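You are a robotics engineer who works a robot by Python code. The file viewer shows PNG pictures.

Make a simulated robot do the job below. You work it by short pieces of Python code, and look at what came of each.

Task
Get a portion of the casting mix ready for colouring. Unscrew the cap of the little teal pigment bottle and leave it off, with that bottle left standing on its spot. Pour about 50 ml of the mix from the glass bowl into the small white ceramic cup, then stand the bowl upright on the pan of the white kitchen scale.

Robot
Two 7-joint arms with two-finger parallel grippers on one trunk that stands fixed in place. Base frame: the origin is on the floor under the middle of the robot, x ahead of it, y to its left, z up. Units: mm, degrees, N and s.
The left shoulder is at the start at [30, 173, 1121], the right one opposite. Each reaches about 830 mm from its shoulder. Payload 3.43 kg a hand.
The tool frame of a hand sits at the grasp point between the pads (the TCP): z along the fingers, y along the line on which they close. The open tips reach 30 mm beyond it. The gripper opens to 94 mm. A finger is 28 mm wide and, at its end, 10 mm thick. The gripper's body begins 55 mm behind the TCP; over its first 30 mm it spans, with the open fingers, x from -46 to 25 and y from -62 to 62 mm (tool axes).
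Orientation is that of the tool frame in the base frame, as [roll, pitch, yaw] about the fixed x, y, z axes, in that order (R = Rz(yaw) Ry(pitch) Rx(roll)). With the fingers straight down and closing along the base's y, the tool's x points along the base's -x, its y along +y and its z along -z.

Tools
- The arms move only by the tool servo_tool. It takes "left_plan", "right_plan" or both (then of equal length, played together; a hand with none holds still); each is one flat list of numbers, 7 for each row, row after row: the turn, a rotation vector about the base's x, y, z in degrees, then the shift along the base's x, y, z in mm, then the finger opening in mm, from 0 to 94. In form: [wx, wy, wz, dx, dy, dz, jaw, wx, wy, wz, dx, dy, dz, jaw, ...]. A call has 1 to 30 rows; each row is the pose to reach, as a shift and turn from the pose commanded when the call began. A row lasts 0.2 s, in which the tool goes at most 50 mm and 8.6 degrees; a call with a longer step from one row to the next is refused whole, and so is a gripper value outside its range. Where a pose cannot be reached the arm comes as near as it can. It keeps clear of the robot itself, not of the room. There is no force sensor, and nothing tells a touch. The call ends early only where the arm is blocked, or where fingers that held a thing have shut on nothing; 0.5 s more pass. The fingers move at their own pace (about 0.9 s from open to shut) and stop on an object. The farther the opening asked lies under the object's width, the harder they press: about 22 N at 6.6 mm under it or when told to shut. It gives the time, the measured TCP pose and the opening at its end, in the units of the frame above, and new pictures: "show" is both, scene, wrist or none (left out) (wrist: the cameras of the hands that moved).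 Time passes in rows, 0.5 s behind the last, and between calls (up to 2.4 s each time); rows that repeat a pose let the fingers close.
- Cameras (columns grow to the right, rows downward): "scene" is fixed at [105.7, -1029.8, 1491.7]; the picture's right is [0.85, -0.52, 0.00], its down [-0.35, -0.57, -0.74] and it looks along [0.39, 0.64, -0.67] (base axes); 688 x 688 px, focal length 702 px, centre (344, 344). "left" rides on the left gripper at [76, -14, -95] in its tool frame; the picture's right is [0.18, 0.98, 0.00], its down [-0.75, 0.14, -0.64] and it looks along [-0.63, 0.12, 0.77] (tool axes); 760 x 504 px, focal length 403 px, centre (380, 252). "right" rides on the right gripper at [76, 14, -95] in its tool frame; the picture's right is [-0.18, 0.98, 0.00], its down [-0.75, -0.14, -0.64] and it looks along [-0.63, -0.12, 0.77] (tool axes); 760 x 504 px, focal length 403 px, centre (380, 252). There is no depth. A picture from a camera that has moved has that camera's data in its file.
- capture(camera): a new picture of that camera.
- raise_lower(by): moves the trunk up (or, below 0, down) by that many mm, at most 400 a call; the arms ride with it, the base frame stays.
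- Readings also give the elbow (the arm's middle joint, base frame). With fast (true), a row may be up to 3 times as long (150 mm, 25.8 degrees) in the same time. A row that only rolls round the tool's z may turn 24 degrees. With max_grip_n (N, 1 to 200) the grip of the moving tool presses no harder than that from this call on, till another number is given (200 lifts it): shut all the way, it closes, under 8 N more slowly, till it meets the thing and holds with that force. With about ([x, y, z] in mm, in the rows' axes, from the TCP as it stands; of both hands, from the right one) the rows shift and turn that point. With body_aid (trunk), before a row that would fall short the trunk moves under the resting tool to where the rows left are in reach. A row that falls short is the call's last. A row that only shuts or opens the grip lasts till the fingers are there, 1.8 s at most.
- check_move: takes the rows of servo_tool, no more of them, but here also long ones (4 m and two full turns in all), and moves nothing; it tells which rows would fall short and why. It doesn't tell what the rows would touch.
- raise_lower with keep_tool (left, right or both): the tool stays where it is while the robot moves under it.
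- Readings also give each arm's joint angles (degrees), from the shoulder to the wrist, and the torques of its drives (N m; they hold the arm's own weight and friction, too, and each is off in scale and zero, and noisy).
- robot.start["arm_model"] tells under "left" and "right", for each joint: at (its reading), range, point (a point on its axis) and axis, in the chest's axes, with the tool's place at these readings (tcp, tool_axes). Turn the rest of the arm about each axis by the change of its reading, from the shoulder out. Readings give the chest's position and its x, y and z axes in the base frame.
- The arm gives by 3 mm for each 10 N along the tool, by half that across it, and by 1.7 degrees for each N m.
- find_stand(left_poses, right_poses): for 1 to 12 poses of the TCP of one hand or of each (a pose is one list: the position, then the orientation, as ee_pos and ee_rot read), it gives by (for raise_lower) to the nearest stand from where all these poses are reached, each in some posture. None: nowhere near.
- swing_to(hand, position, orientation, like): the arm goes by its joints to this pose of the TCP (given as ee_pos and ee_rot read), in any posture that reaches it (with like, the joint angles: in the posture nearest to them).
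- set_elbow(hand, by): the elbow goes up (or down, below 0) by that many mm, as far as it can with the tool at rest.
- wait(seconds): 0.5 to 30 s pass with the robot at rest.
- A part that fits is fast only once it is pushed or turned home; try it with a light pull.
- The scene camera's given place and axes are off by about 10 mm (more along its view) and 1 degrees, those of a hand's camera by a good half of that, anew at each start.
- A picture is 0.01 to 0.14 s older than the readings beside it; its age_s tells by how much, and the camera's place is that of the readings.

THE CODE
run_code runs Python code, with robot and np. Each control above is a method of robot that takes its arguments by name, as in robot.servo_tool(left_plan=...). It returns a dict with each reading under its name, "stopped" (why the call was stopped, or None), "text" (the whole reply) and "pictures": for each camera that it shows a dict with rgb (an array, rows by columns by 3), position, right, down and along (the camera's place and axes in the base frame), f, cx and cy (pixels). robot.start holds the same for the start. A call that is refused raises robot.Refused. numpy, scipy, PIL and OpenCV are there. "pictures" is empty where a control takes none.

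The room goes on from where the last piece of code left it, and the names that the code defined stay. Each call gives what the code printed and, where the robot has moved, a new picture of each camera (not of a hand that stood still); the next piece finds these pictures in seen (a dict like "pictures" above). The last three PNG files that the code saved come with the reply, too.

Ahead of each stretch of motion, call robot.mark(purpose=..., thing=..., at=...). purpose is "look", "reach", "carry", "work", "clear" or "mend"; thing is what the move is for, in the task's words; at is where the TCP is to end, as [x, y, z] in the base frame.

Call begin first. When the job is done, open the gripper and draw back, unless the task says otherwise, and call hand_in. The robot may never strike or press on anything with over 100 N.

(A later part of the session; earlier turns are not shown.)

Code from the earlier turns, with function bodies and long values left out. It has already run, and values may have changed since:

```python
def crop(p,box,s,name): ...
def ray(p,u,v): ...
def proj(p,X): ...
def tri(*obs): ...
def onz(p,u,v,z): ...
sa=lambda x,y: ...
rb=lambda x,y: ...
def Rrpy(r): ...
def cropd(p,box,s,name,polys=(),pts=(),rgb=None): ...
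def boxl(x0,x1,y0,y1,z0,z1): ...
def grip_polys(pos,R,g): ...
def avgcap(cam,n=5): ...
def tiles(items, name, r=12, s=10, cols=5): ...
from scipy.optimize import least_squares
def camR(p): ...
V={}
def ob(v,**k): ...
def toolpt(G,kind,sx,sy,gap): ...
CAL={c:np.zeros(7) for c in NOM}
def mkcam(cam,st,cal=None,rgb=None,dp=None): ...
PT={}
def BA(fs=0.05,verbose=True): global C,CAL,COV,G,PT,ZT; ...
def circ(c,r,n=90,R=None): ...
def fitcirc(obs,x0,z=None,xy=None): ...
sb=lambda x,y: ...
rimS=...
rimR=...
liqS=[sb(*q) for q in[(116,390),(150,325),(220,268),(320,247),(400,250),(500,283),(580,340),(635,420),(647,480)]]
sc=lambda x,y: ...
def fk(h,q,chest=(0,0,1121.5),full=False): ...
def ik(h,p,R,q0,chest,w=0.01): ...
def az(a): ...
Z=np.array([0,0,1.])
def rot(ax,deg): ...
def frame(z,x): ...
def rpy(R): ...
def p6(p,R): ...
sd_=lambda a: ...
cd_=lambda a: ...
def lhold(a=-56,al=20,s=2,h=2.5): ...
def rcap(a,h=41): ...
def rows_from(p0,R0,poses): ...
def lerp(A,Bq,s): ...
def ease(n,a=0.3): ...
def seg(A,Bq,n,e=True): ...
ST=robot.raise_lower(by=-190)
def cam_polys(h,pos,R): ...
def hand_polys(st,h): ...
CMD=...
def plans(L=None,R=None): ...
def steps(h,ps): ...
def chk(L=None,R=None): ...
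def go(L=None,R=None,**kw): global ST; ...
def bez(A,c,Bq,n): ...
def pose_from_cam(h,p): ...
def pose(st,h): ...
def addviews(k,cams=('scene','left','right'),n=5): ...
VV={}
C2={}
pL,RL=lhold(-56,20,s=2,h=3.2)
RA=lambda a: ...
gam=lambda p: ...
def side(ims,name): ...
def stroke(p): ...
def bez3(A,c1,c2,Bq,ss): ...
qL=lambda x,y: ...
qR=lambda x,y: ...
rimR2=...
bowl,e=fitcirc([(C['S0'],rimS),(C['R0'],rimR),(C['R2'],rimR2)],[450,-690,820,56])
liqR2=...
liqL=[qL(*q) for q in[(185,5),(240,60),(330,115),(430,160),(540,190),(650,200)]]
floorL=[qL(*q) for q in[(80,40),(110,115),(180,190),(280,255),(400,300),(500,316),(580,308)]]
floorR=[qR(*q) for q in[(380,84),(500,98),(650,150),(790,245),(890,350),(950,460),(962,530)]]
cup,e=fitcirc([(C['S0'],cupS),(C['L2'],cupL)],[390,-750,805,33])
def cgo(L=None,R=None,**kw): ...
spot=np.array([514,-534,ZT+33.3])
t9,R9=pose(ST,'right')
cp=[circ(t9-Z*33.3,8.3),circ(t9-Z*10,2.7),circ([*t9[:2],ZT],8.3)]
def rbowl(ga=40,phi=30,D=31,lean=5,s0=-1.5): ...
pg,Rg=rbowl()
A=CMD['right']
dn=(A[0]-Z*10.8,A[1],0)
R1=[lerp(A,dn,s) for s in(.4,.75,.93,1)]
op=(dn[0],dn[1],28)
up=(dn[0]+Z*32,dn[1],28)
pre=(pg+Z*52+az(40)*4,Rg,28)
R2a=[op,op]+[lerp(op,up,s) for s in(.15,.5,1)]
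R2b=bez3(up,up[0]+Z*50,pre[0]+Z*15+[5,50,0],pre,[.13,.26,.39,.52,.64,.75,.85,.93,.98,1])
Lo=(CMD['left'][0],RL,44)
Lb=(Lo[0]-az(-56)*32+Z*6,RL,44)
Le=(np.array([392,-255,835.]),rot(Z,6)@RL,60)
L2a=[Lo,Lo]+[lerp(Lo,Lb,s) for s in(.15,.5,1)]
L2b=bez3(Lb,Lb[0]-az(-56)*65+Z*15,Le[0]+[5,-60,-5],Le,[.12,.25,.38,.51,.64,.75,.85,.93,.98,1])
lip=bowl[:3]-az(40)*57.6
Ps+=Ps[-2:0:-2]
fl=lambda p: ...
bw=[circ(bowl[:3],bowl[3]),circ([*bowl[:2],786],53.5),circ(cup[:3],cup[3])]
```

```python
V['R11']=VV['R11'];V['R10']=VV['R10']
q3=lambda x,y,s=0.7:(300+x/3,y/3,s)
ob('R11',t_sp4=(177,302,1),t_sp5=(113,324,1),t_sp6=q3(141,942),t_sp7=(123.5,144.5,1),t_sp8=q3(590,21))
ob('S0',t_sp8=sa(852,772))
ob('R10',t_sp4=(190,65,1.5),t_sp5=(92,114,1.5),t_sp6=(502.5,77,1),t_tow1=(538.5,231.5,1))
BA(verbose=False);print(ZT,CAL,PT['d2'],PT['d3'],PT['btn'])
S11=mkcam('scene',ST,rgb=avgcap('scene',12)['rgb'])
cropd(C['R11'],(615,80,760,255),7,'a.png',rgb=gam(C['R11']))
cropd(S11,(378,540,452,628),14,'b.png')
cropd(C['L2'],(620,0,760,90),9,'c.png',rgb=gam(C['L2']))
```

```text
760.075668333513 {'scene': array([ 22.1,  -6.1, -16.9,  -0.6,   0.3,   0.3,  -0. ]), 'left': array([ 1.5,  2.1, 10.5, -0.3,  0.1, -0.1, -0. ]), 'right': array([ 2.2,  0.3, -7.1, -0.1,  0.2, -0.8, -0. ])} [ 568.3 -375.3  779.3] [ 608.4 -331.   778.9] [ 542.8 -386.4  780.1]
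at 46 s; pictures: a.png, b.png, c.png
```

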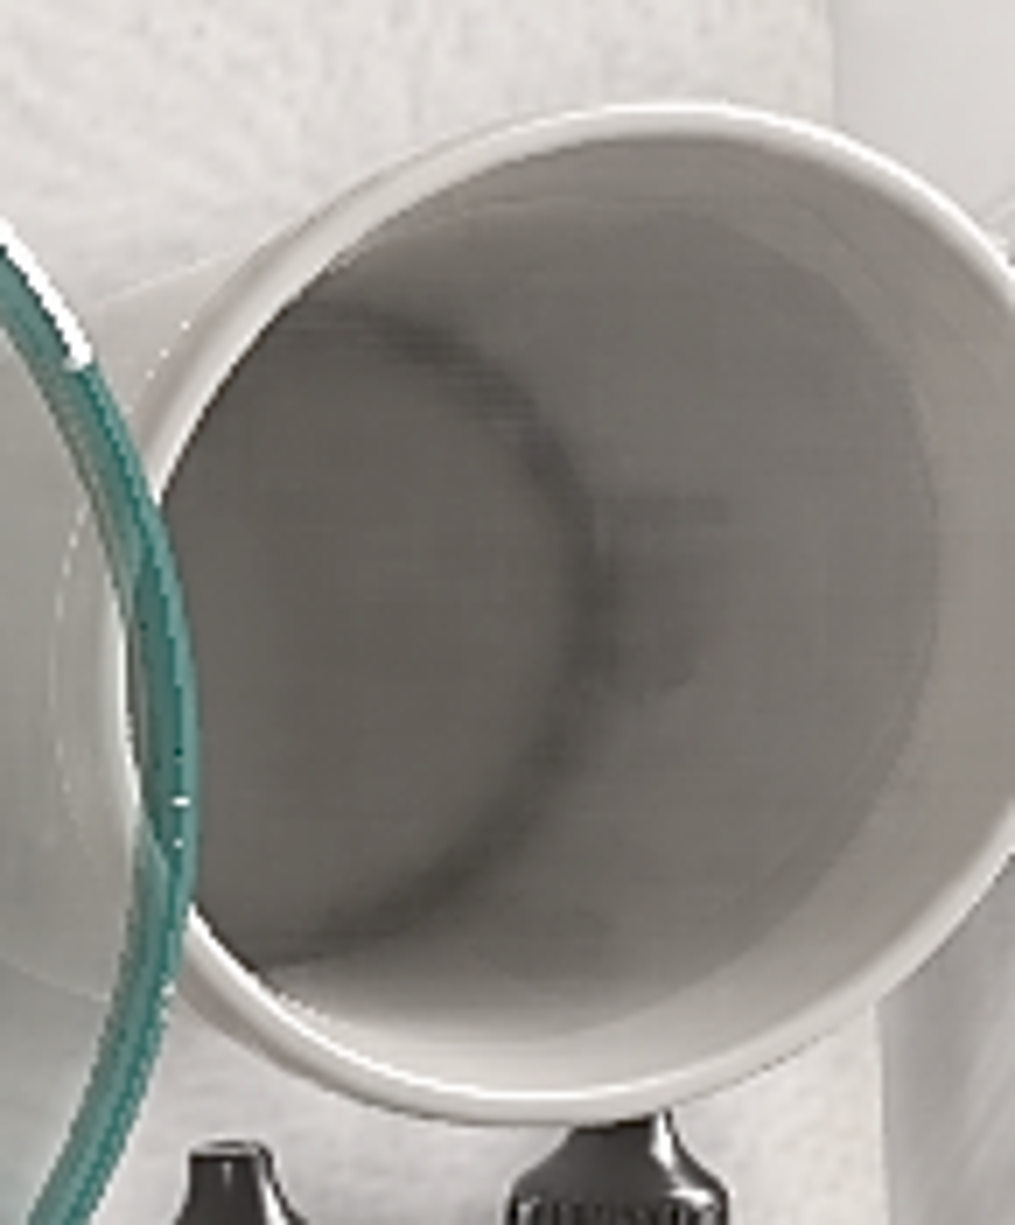

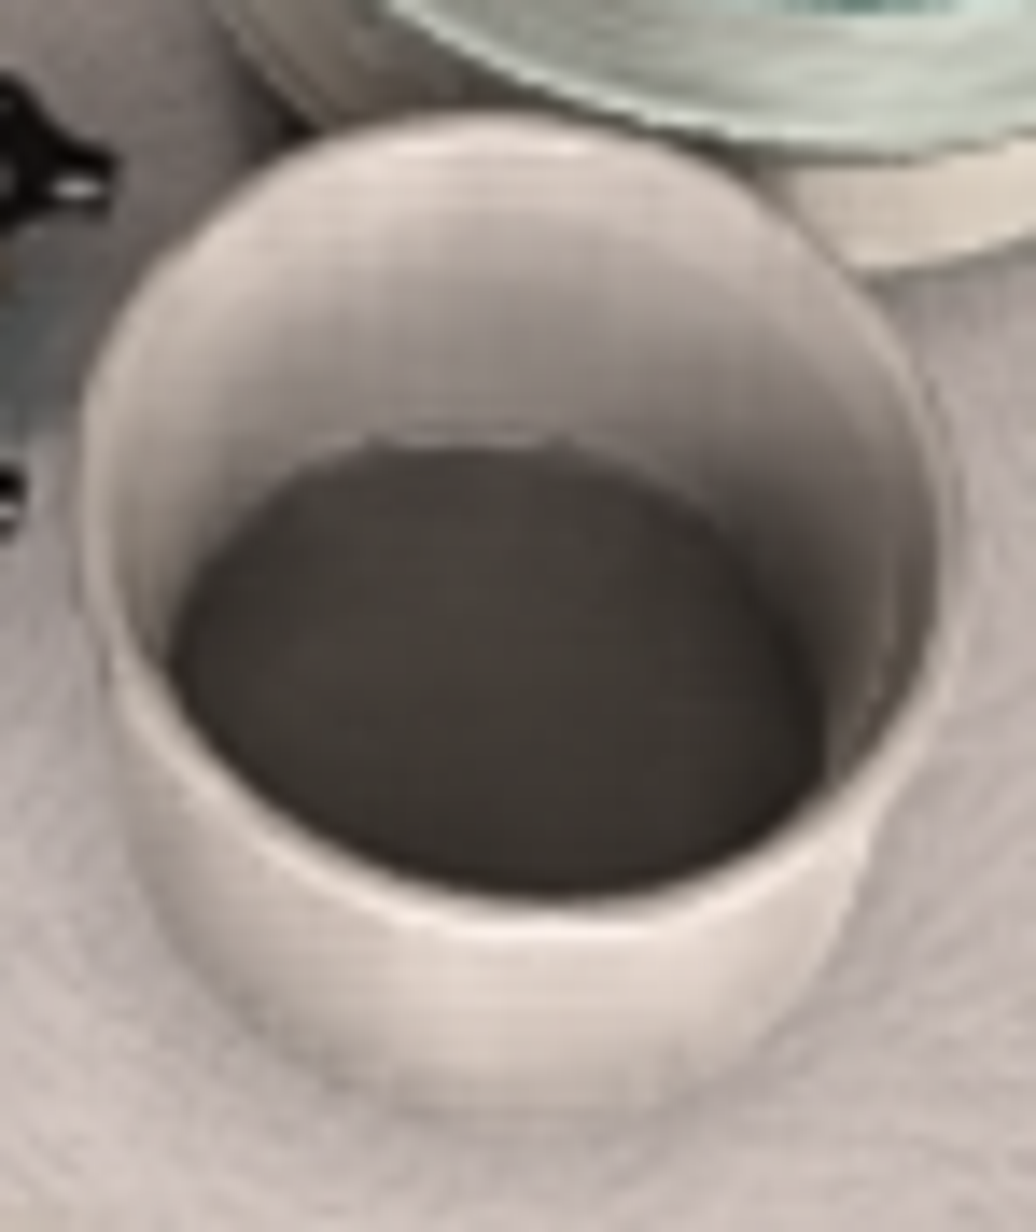

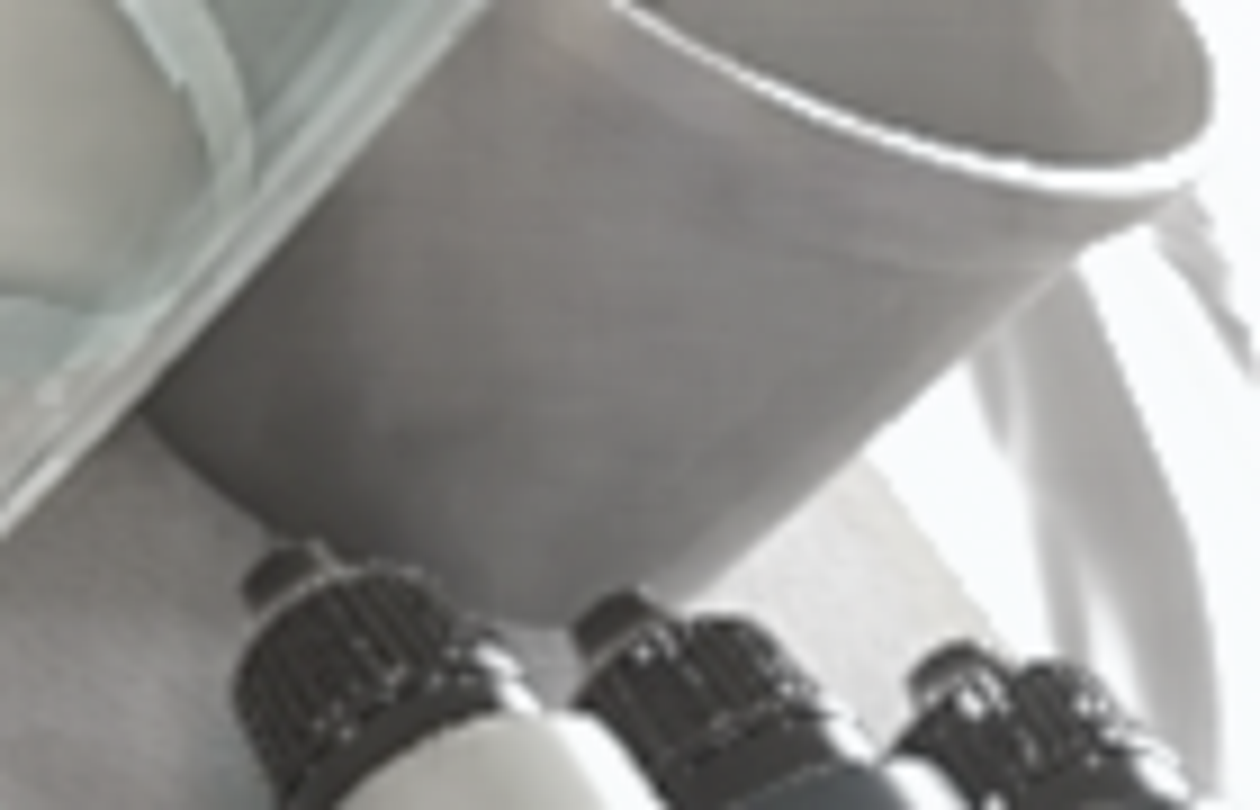

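```python
fa=lambda L_:[(615+x/7,80+y/7) for x,y in L_];fb=lambda L_:[(378+x/14,540+y/14) for x,y in L_];fc=lambda L_:[(620+x/9,y/9) for x,y in L_]
cupR=fa([(150,400),(230,280),(350,182),(500,118),(660,98),(820,125),(940,195),(1010,275),(1010,860),(900,985),(760,1075),(600,1122),(450,1122),(310,1080),(200,990)])
cupS2=fb([(82,470),(110,330),(210,200),(350,128),(500,108),(660,138),(810,235),(920,385),(962,540),(930,720),(820,860),(690,925),(550,945),(400,925),(240,845),(120,690)])
cupL2=fc([(610,5),(750,90),(900,158),(1050,194),(1150,192)])
cup,e=fitcirc([(S11,cupS2),(C['L2'],cupL2),(C['R11'],cupR)],[390,-750,805,33]);print('cup',cup,e)
print('inner rim',fitcirc([(C['R11'],fa([(165,490),(240,360),(340,255),(480,175),(650,138),(800,160),(930,235),(195,910),(280,995),(400,1062),(560,1090),(750,1045),(900,945)])),(S11,fb([(170,690),(270,810),(400,880),(550,905),(700,885),(820,805),(900,700),(940,560)]))],[390,-750,805,33]))
print('kink',fitcirc([(C['R11'],fa([(560,200),(680,210),(790,265),(880,370),(935,520),(925,680),(860,830),(760,940),(640,1015),(500,1040)])),(S11,fb([(330,245),(420,215),(510,207),(620,235),(730,300),(830,400),(885,550)]))],[390,-750,795,29],xy=cup[:2]))
flR=fa([(310,305),(400,325),(490,385),(560,470),(598,590),(580,720),(510,840),(410,920),(290,958)]);flS=fb([(172,660),(210,570),(290,490),(400,448),(500,443),(620,470),(720,530),(790,620),(828,730)])
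print('floor',fitcirc([(C['R11'],flR),(S11,flS)],[390,-750,765,26]),fitcirc([(C['R11'],flR),(S11,flS)],[390,-750,765,26],xy=cup[:2]),fitcirc([(S11,flS)],[390,-750,765,26],xy=cup[:2]))
def sil(p,u,v,xy):
    o,d=ray(p,u,v);t=((xy-o[:2])@d[:2])/(d[:2]@d[:2]);X=o+t*d;return np.array([X[2],np.linalg.norm(X[:2]-xy)])
print('cup sil',[sil(C['L2'],*q,cup[:2]) for q in fc([(705,590),(870,435),(1075,258),(1160,215)])])
print('cup sil S',[sil(S11,*q,cup[:2]) for q in fb([(112,730),(128,830),(880,810),(860,900)])])
f3=lambda L_:[(300+x/3,y/3) for x,y in L_]
rimR11=f3([(244,620),(262,490),(320,375),(420,280),(530,227),(660,208),(790,232),(900,305),(980,415),(1016,540),(1003,690),(950,810),(870,895),(800,938),(258,730),(310,835)])
bowl,e=fitcirc([(C['S0'],rimS),(C['R0'],rimR),(C['R2'],rimR2),(C['R11'],rimR11)],[450,-690,820,56]);print('rim',bowl,e)
liqR11=f3([(270,600),(290,480),(360,378),(460,315),(570,292),(680,310),(780,368),(850,460),(877,580),(860,700),(800,795),(720,855),(610,895),(290,740)])
print('liq',fitcirc([(C['S0'],liqS),(C['R2'],liqR2),(C['L2'],liqL),(C['R11'],liqR11)],[450,-690,790,52],xy=bowl[:2]))
print('floor',fitcirc([(C['L2'],floorL),(C['R2'],floorR)],[450,-690,765,52],xy=bowl[:2]))
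print('bowl sil',[sil(C['L2'],*q,bowl[:2]) for q in fc([(5,535),(140,400),(300,215),(490,5)])],[sil(C['R2'],*qR(*q),bowl[:2]) for q in[(975,600),(925,735),(880,830),(20,175),(150,125),(300,75)]])
print('stick',tri((C['S0'],*sb(393,541)),(C['R0'],*rb(279,522)),(C['R2'],*qR(362,530)),(C['R11'],300+642/3,545/3)))
def Rin(h): return 51.3+(56.0-51.3)*h/56.5
def Vbowl(th,head=0,H=56.5):
    h=(np.arange(400)+.5)*H/400;r=Rin(h)
    x=Rin(H)-((H-h)*cd_(th)+head)/sd_(th);x=np.clip(x,-r,r)
    return np.sum(r*r*np.arccos(x/r)-x*np.sqrt(r*r-x*x))*H/400/1000
print('V0',np.pi*Rin(11)**2*21.7/1000)
print([(t,round(Vbowl(t)),round(Vbowl(t,2))) for t in range(24,50,2)])
```

```text
cup [ 391.6 -755.7  802.6   35. ] 0.8039683248092941
inner rim (array([ 391.6, -755.7,  802.2,   32.2]), np.float64(0.19844068733348777))
kink (array([ 391.6, -755.7,  795.1,   29.6]), np.float64(0.48011091413541646))
floor (array([ 391.5, -755.8,  767.2,   26.4]), np.float64(0.4284812548200182)) (array([ 391.6, -755.7,  767.4,   26.3]), np.float64(0.4419122057004149)) (array([ 391.6, -755.7,  766.1,   26.7]), np.float64(0.37189920828456136))
cup sil [array([762.5,  30.9]), array([777.5,  31.7]), array([793.6,  33.4]), array([798.4,  35.7])]
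cup sil S [array([761.3,  30.3]), array([744.9,  28.4]), array([771. ,  31.1]), array([756.1,  30.9])]
rim [ 465.2 -690.9  819.8   57.7] 0.5617291702756103
liq (array([ 465.2, -690.9,  786.3,   54. ]), np.float64(0.8184640421558621))
floor (array([ 465.2, -690.9,  764.4,   50.4]), np.float64(0.40489295737547987))
bowl sil [array([767.,  55.]), array([779.6,  56.8]), array([794.6,  57.7]), array([810.2,  59. ])] [array([752.3,  52.7]), array([784.1,  56.6]), array([804.3,  58. ]), array([797.9,  57.7]), array([778.7,  55.8]), array([753.5,  52.6])]
stick (array([ 458.4, -707.6,  783.7]), array([0.8, 1.1, 1.6, 1.8]))
V0 185.8664085590642
[(24, 279, 299), (26, 258, 278), (28, 236, 257), (30, 215, 235), (32, 195, 215), (34, 177, 196), (36, 161, 178), (38, 145, 162), (40, 132, 147), (42, 119, 134), (44, 107, 121), (46, 97, 110), (48, 87, 100)]
at 46 s; pictures: none, as the robot has not moved
```

```python
OFF=np.array([1.2,-0.2,-0.5])
pg,Rg=rbowl(lean=4.5,D=30.5);pgc=pg-OFF
Rp=seg(CMD['right'],(pgc,Rg,22),7)+[(pgc,Rg,0)]*3
robot.mark(purpose='reach',thing='glass bowl',at=fl(pg))
cgo(None,Rp)
addviews(12,('scene','right'))
bw=[circ(bowl[:3],bowl[3]),circ([*bowl[:2],786.3],53.7),circ(cup[:3],cup[3])]
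cropd(C2['R12'],(300,0,760,360),3,'a.png',bw)
cropd(C2['S12'],(360,400,510,630),5,'b.png',bw)
```

```text
t 48.8 stopped None chest [-0.7, 0.4, 931.5]
left [ 391.9 -254.8  834.5] err [-0.1  0.2 -0.5] [-0.1 -0.2 -0.3] gap 60.5 
   q [1.9, 78.2, 57.5, 120.9, 17.1, -60.0, 97.0] tau [-4.95, -12.87, 6.49, -1.64, -0.8, -0.01, -0.02]
right [ 507.4 -653.2  821.8] err [ 0.8  0.  -0.9] [ 0.1 -0.1 -0. ] gap 8.2 
   q [64.6, 54.7, 62.3, 56.3, -87.6, 62.6, -140.8] tau [-4.5, -17.72, 6.45, -2.74, -0.4, -0.46, 0.01]
right cam pose [ 506.5 -653.5  823.5] err [-0.1 -0.3  0.7]
at 49 s; pictures: scene, right, a.png, b.png
```

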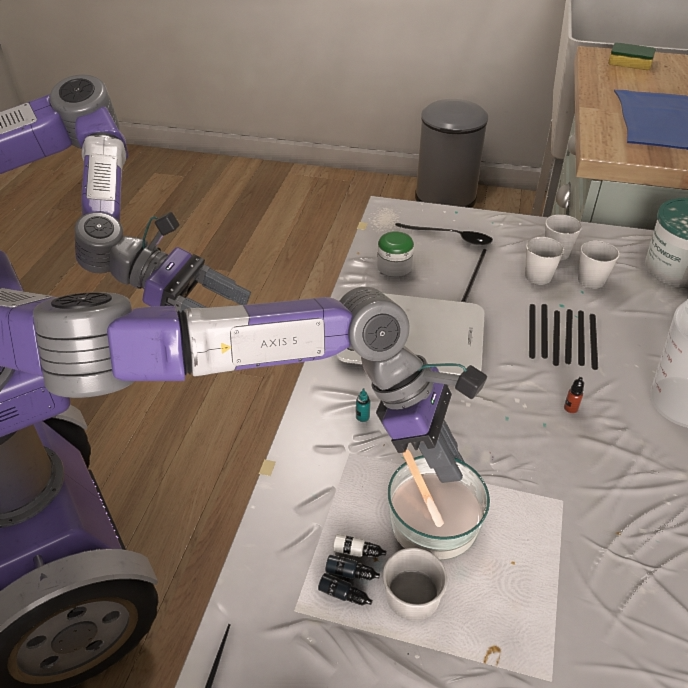

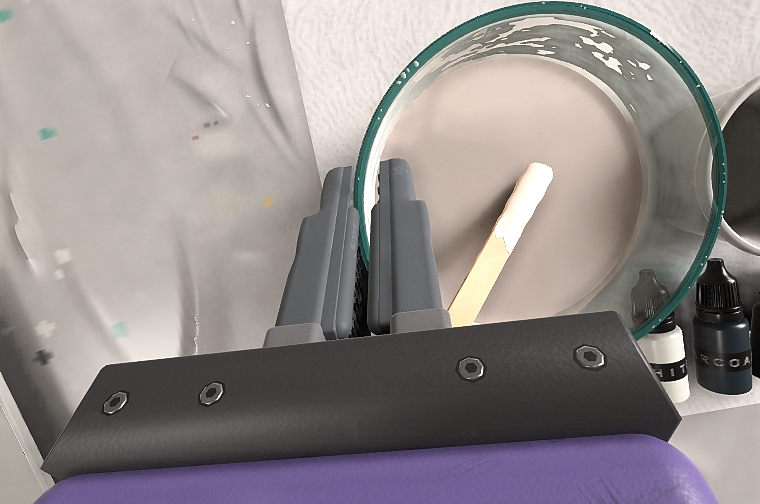

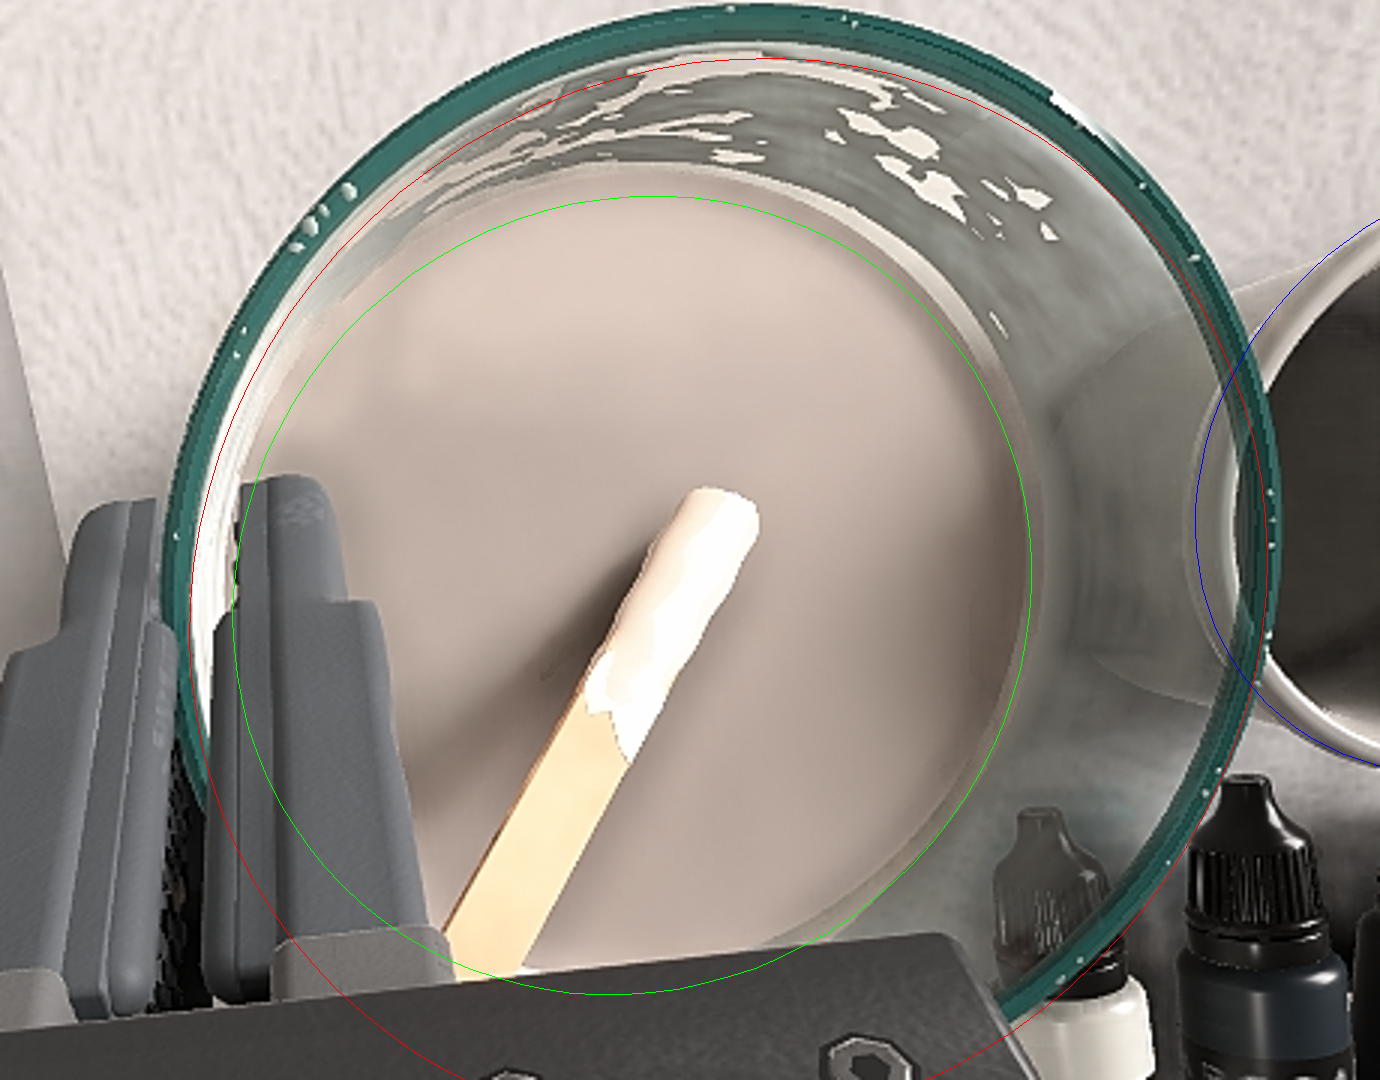

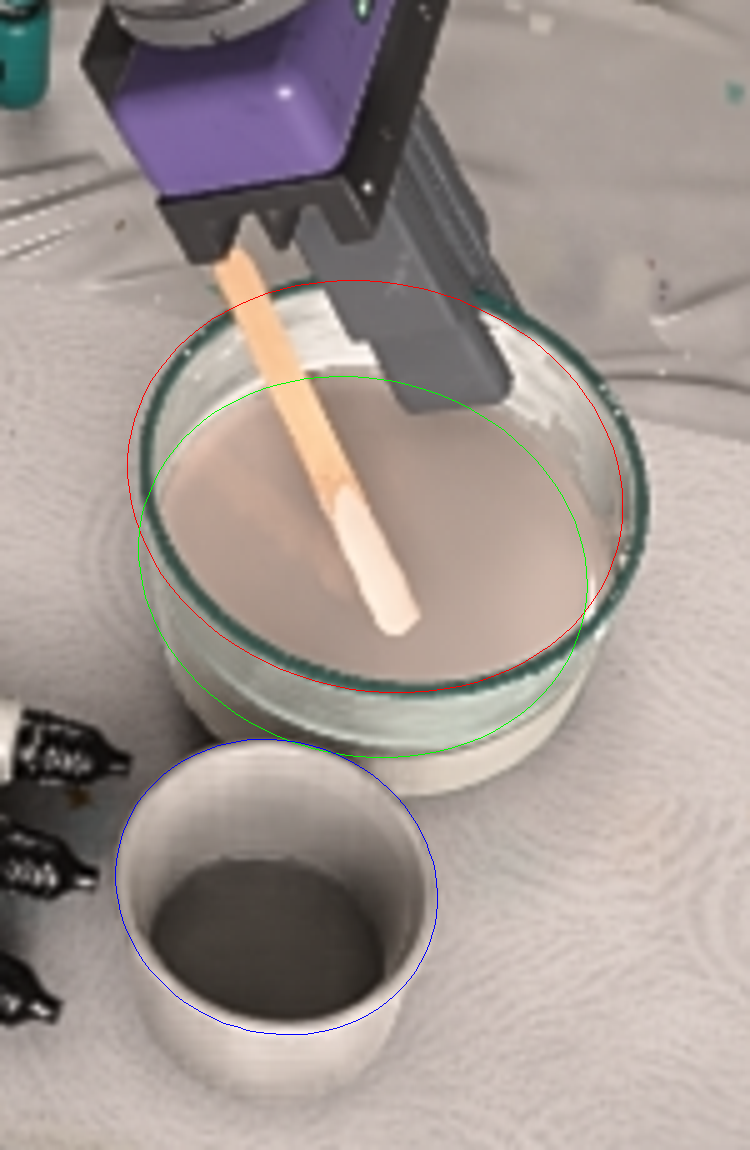

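```python
from scipy.ndimage import map_coordinates
def Rn(n):
    n=n/np.linalg.norm(n);return frame(n,az(40))
def rimpts(p,c,n,W=9):
    Rm=Rn(n);out=[];im=p['rgb'].astype(float)
    uv=proj(p,circ(c,bowl[3],120,Rm))[:-1];tg=np.roll(uv,-1,0)-np.roll(uv,1,0);tg/=np.linalg.norm(tg,axis=1)[:,None]
    sc_=p['f']/((c-p['position'])@p['along']);s=np.arange(-W*sc_,W*sc_,.25)
    for q,t in zip(uv,tg):
        nn=np.array([t[1],-t[0]]);pts=q+s[:,None]*nn
        v=np.stack([map_coordinates(im[...,k],[pts[:,1]-.5,pts[:,0]-.5],order=1,cval=255) for k in range(3)],1)
        m=(v[:,1]>v[:,0]*1.2+2)&(v[:,0]<115)&(v[:,2]<v[:,1]*1.1)
        if m.sum()*.25/sc_>1.8 and np.ptp(s[m])/sc_<6.5 and not(m[0] or m[-1]): out.append(q+nn*(s[m].min()+s[m].max())/2)
    return np.array(out)
def fitrim(ps,c,n):
    c=np.array(c,float);n=np.array(n,float)
    for W in(14,8,6):
        obs=[(p,rimpts(p,c,n,W)) for p in ps];Rm=Rn(n)
        def res(x):
            nn=Rm@[x[3],x[4],1];r=[]
            for p,pts in obs:
                if len(pts)==0: continue
                uv=proj(p,circ(x[:3],bowl[3],360,Rn(nn)))
                i=np.argmin(((pts[:,None]-uv[None,:-1])**2).sum(-1),1);t=uv[i+1]-uv[i];t/=np.linalg.norm(t,axis=1)[:,None];d=pts-uv[i]
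                r+=list((d[:,0]*t[:,1]-d[:,1]*t[:,0])*(2 if p['f']>500 else 1))
            return r
        s=least_squares(res,np.r_[c,0,0],loss='soft_l1',x_scale=[1,1,1,.02,.02]);c=s.x[:3];n=Rm@[s.x[3],s.x[4],1];n/=np.linalg.norm(n)
    print('rim c',c,'tilt fwd %.1f side %.1f'%(np.degrees(np.arctan2(n@az(220),n[2])),np.degrees(np.arcsin(n@az(310)))),[len(o[1]) for o in obs],'rms %.2f'%np.std(s.fun))
    return c,n
c0,n0=fitrim([C['R11'],S11],bowl[:3],Z)
c12,n12=fitrim([C2['R12'],C2['S12']],bowl[:3],Z);fitrim([C2['R12']],bowl[:3],Z)
A=CMD['right']
robot.mark(purpose='carry',thing='glass bowl',at=[485.,-677.,880.])
cgo(None,seg(A,(A[0]+Z*20,A[1],0),7,True))
addviews(13,('scene','right'))
c13,n13=fitrim([C2['R13'],C2['S13']],c12+Z*16,n12);fitrim([C2['R13']],c13,n13)
cropd(C2['S13'],(360,400,510,630),5,'b.png',[circ(c13,bowl[3],R=Rn(n13))])
```

```text
rim c [ 465.4 -691.2  819.4] tilt fwd 0.3 side 0.7 [92, 24] rms 0.52
rim c [ 468.1 -692.8  820.8] tilt fwd 0.2 side 0.2 [83, 18] rms 0.59
rim c [ 468.3 -693.   820.1] tilt fwd -0.7 side 0.5 [82] rms 0.55
t 50.7 stopped None chest [-0.5, 0.2, 931.5]
left [ 392.1 -255.1  834.3] err [ 0.1 -0.1 -0.7] [-0.1 -0.2 -0.3] gap 60.5 
   q [1.9, 78.2, 57.5, 120.9, 17.1, -60.0, 97.0] tau [-4.9, -12.86, 6.19, -1.58, -0.79, 0.0, -0.04]
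right [ 509.2 -653.8  843.2] err [ 2.6 -0.6  0.5] [-0.1 -0.1 -0.2] gap 8.1 
   q [63.9, 53.1, 62.5, 55.3, -86.2, 64.0, -142.1] tau [-5.35, -21.01, 7.23, -3.97, -0.97, -0.54, -0.11]
right cam pose [ 507.6 -653.8  842.4] err [ 1.  -0.6 -0.3]
rim c [ 468.1 -692.6  836.3] tilt fwd 3.3 side 0.0 [81, 25] rms 0.55
rim c [ 468.2 -692.6  835.9] tilt fwd 2.7 side 0.0 [82] rms 0.54
at 51 s; pictures: scene, right, b.png
```

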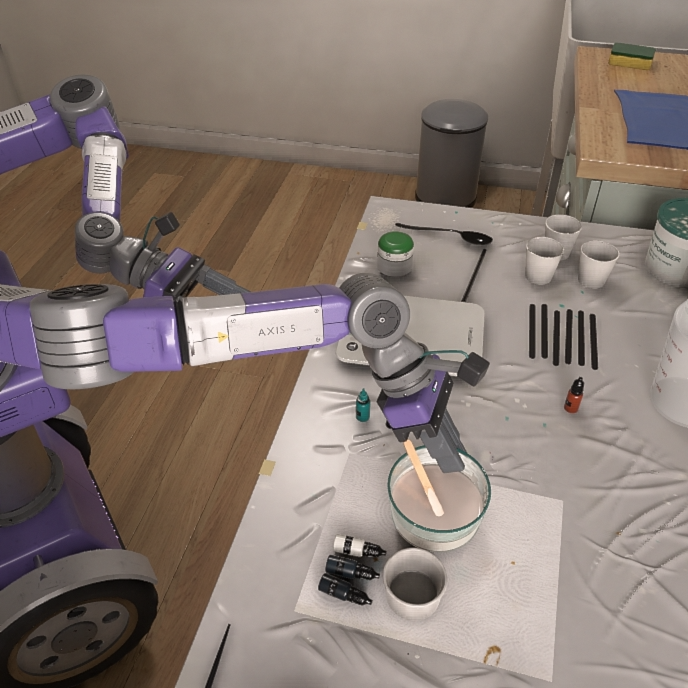

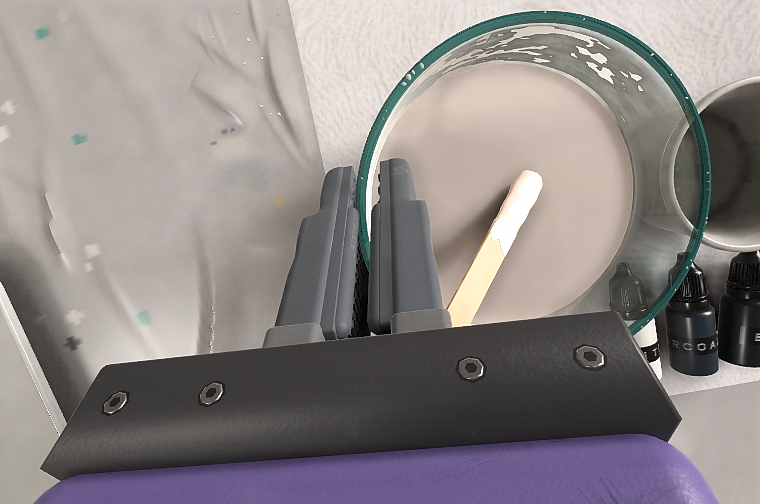

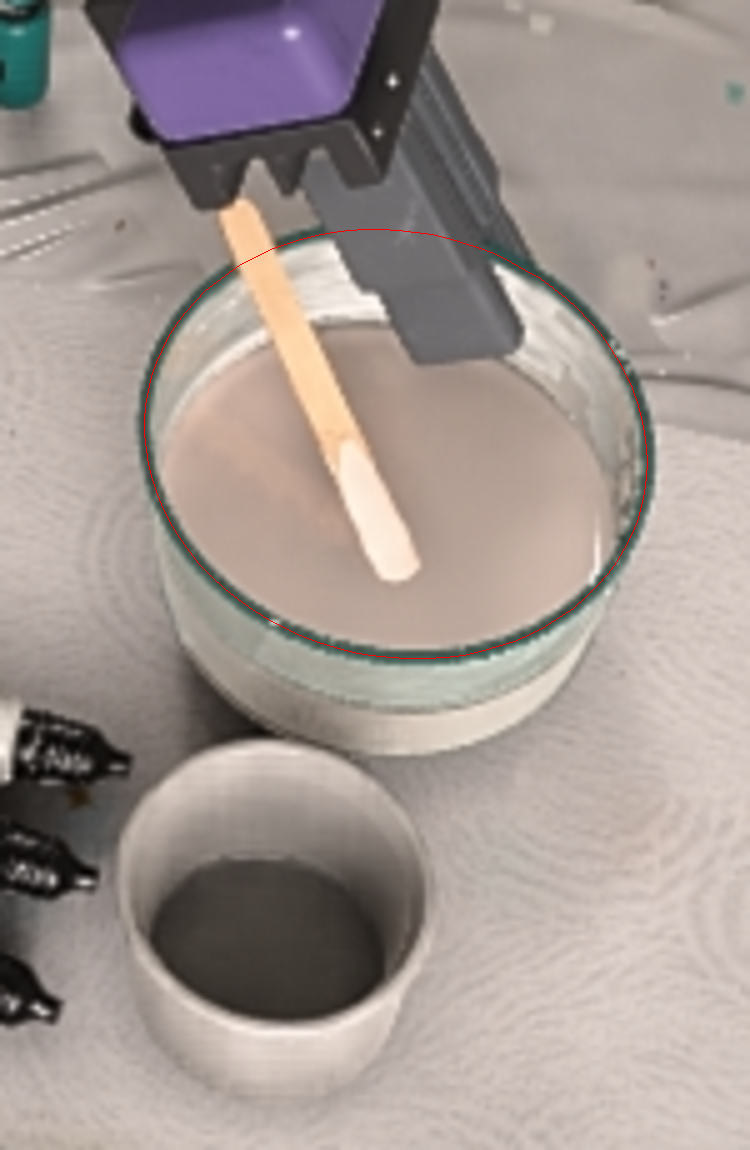

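```python
PD=az(220);AX=az(310)
def tilt_of(n): return np.degrees(np.arctan2(n@PD,n[2]))
def lip_of(c,n):
    d=-(Z-n*(n@Z));d=PD-n*(n@PD) if abs(tilt_of(n))<10 else d
    return c+d/np.linalg.norm(d)*bowl[3]
def setref(c,n):
    global REF
    REF=(CMD['right'],c,n,lip_of(c,n),tilt_of(n))
def bowlpose(lip,th):
    A,c,n,l0,t0=REF;T=rot(AX,th-t0);return (lip+T@(A[0]-l0),T@A[1],0)
def bowl_at(P):
    A,c,n,l0,t0=REF;T=P[1]@A[1].T;return P[0]+T@(c-A[0]),T@n
def clearance(P):
    c,n=bowl_at(P);q=circ(cup[:3],35)-c;h=q@n;r=np.linalg.norm(q-h[:,None]*n,axis=1)
    hh=np.clip(h,-59.5,0);d=np.hypot(np.maximum(0,r-(59.7+hh*0.08)),h-hh)
    return d.min(),circ(c-n*59.5,54,R=Rn(n))[:,2].min()
def liptarget(th): return np.r_[cup[:2],803+26.5/np.tan(np.radians(th+4.5))]-PD*15
setref(c13,n13);l0,t0=REF[3:]
Rp=[]
for s in ease(18,.35):
    th=t0+(29-t0)*s;l1=liptarget(29);l=l0+(l1-l0)*s**1.3+Z*8*np.sin(np.pi*s)
    Rp.append(bowlpose(l,th))
cl=np.array([clearance(P) for P in Rp]);print(cl.T,Rp[-1][0]);assert cl[:,0].min()>3
robot.mark(purpose='carry',thing='glass bowl',at=fl(Rp[-1][0]))
cgo(None,Rp)
def look(k):
    addviews(k,('scene','right'))
    c,n=bowl_at(CMD['right']);print('expected',c,tilt_of(n))
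    c,n=fitrim([C2[f'R{k}'],C2[f'S{k}']],c,n);print('lip',lip_of(c,n)-cup[:3])
    cropd(C2[f'S{k}'],(365,440,505,630),6,'a.png')
    cropd(C2[f'R{k}'],(350,0,760,340),3,'b.png')
    return c,n
c14,n14=look(14)
```

```text
[[  8.9   9.    9.2   9.3   9.4   9.5   9.5   9.4   9.1   8.7   8.2   7.5   6.6   5.8   5.    4.4   4.    3.7]
 [774.4 775.3 776.7 778.5 780.7 783.2 785.4 787.3 789.  790.2 791.2 791.9 792.3 792.5 792.6 792.7 792.7 792.8]] [ 474.  -679.4  900.5]
t 54.7 stopped None chest [-0.6, 0.1, 931.7]
left [ 392.  -255.2  834.4] err [ 0.  -0.2 -0.6] [-0.1 -0.2 -0.2] gap 60.5 
   q [1.9, 78.2, 57.5, 120.9, 17.1, -60.0, 97.0] tau [-4.96, -12.7, 6.25, -1.48, -0.79, -0.03, -0.02]
right [ 474.  -680.4  900. ] err [ 0.  -1.  -0.5] [-0.  -0.2 -0.3] gap 8.1 
   q [78.8, 53.7, 81.6, 52.1, -67.3, 60.9, -153.6] tau [-4.16, -19.99, 8.56, -2.48, 0.03, -1.14, -0.05]
right cam pose [ 475.7 -680.6  901.3] err [ 1.7 -1.2  0.7]
expected [ 441.7 -713.6  871. ] 29.000000000000004
rim c [ 442.3 -714.2  871.5] tilt fwd 29.2 side -0.3 [81, 54] rms 0.74
lip [11.8  9.5 40.8]
at 56 s; pictures: scene, right, a.png, b.png
```

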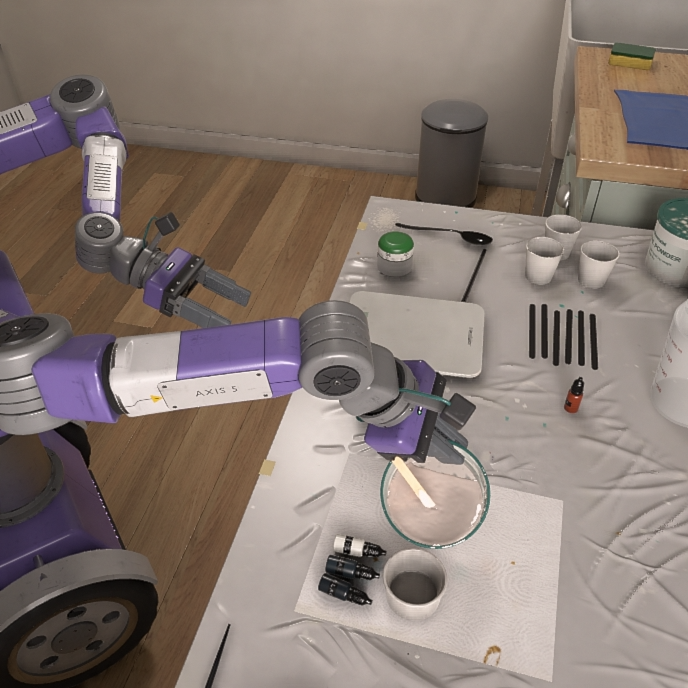

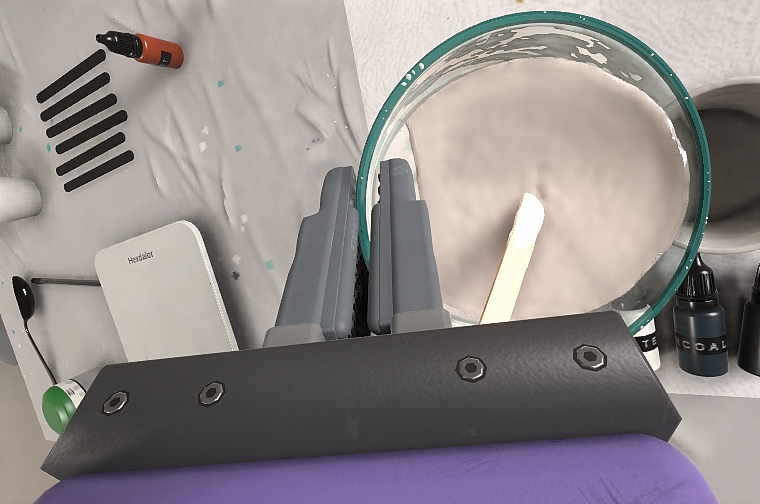

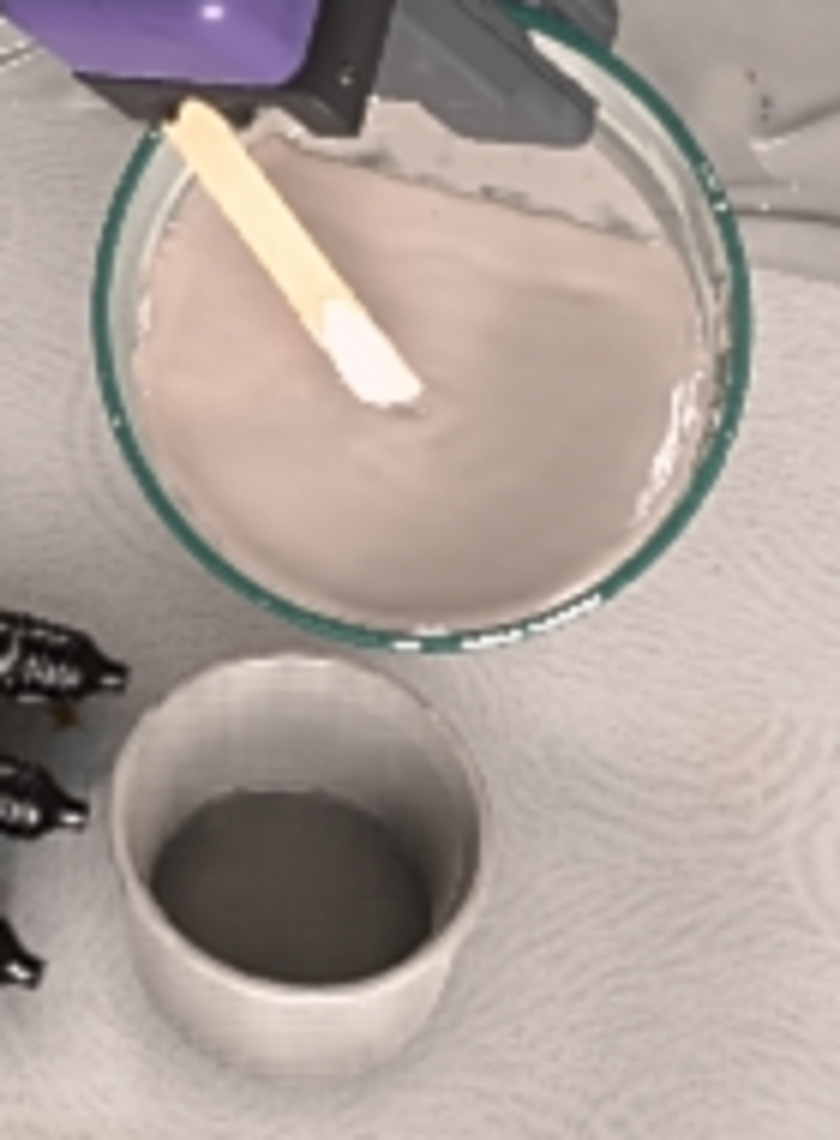

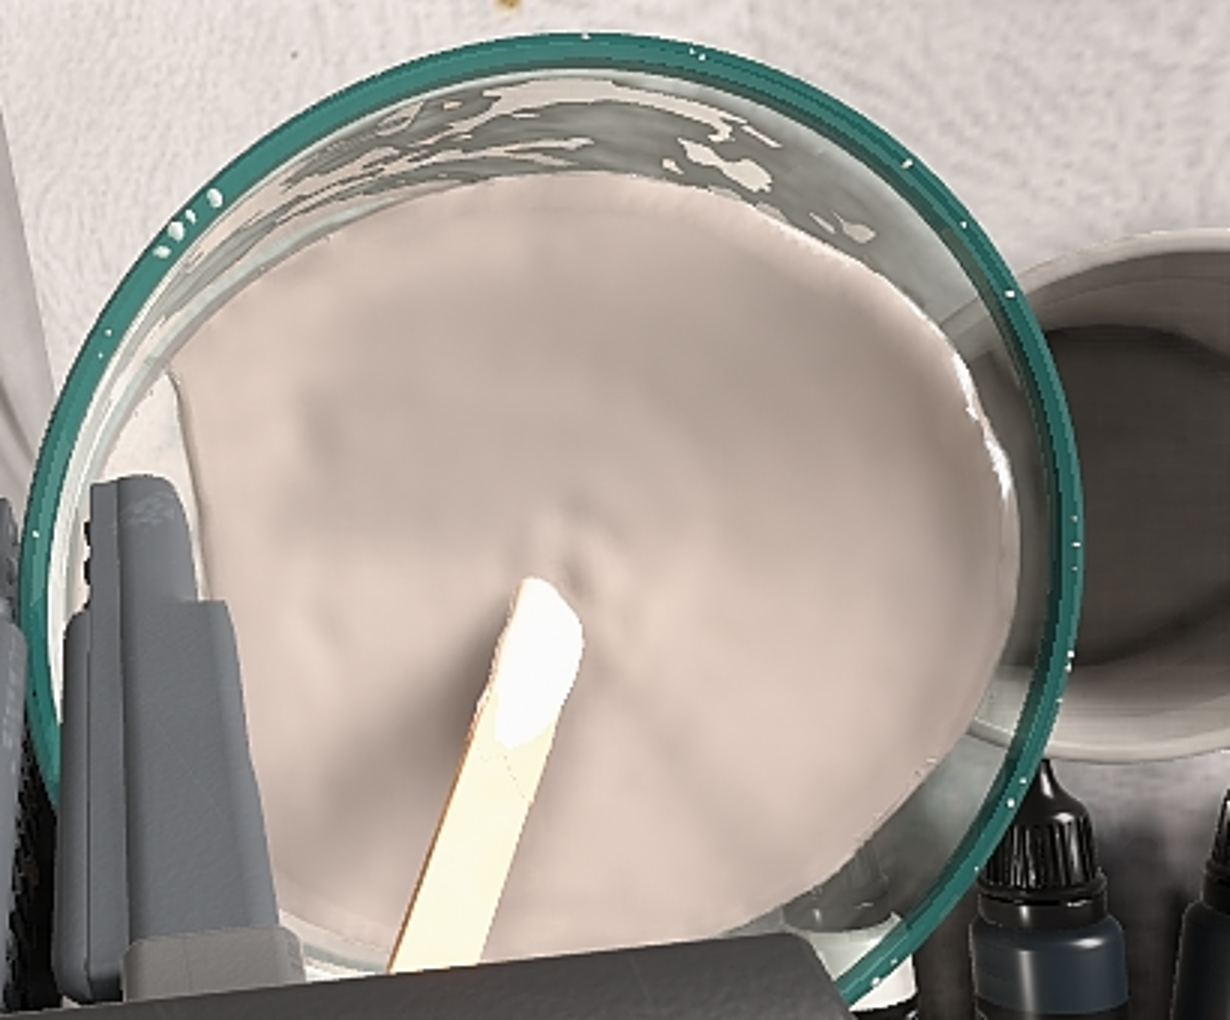

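```python
addviews(15,('scene','right'),n=2)
side([cropd(C2[n],(420,140,580,340),3,None) for n in('R13','R14','R15')],'a.png')
side([cropd(C2[n],(375,435,455,525),7,None) for n in('S14','S15')],'b.png')
cropd(C2['R15'],(350,0,760,340),3,'c.png')
```

```text
right cam pose [ 475.7 -680.6  901.3] err [ 1.7 -1.2  0.7]
at 57 s; pictures: a.png, b.png, c.png
```

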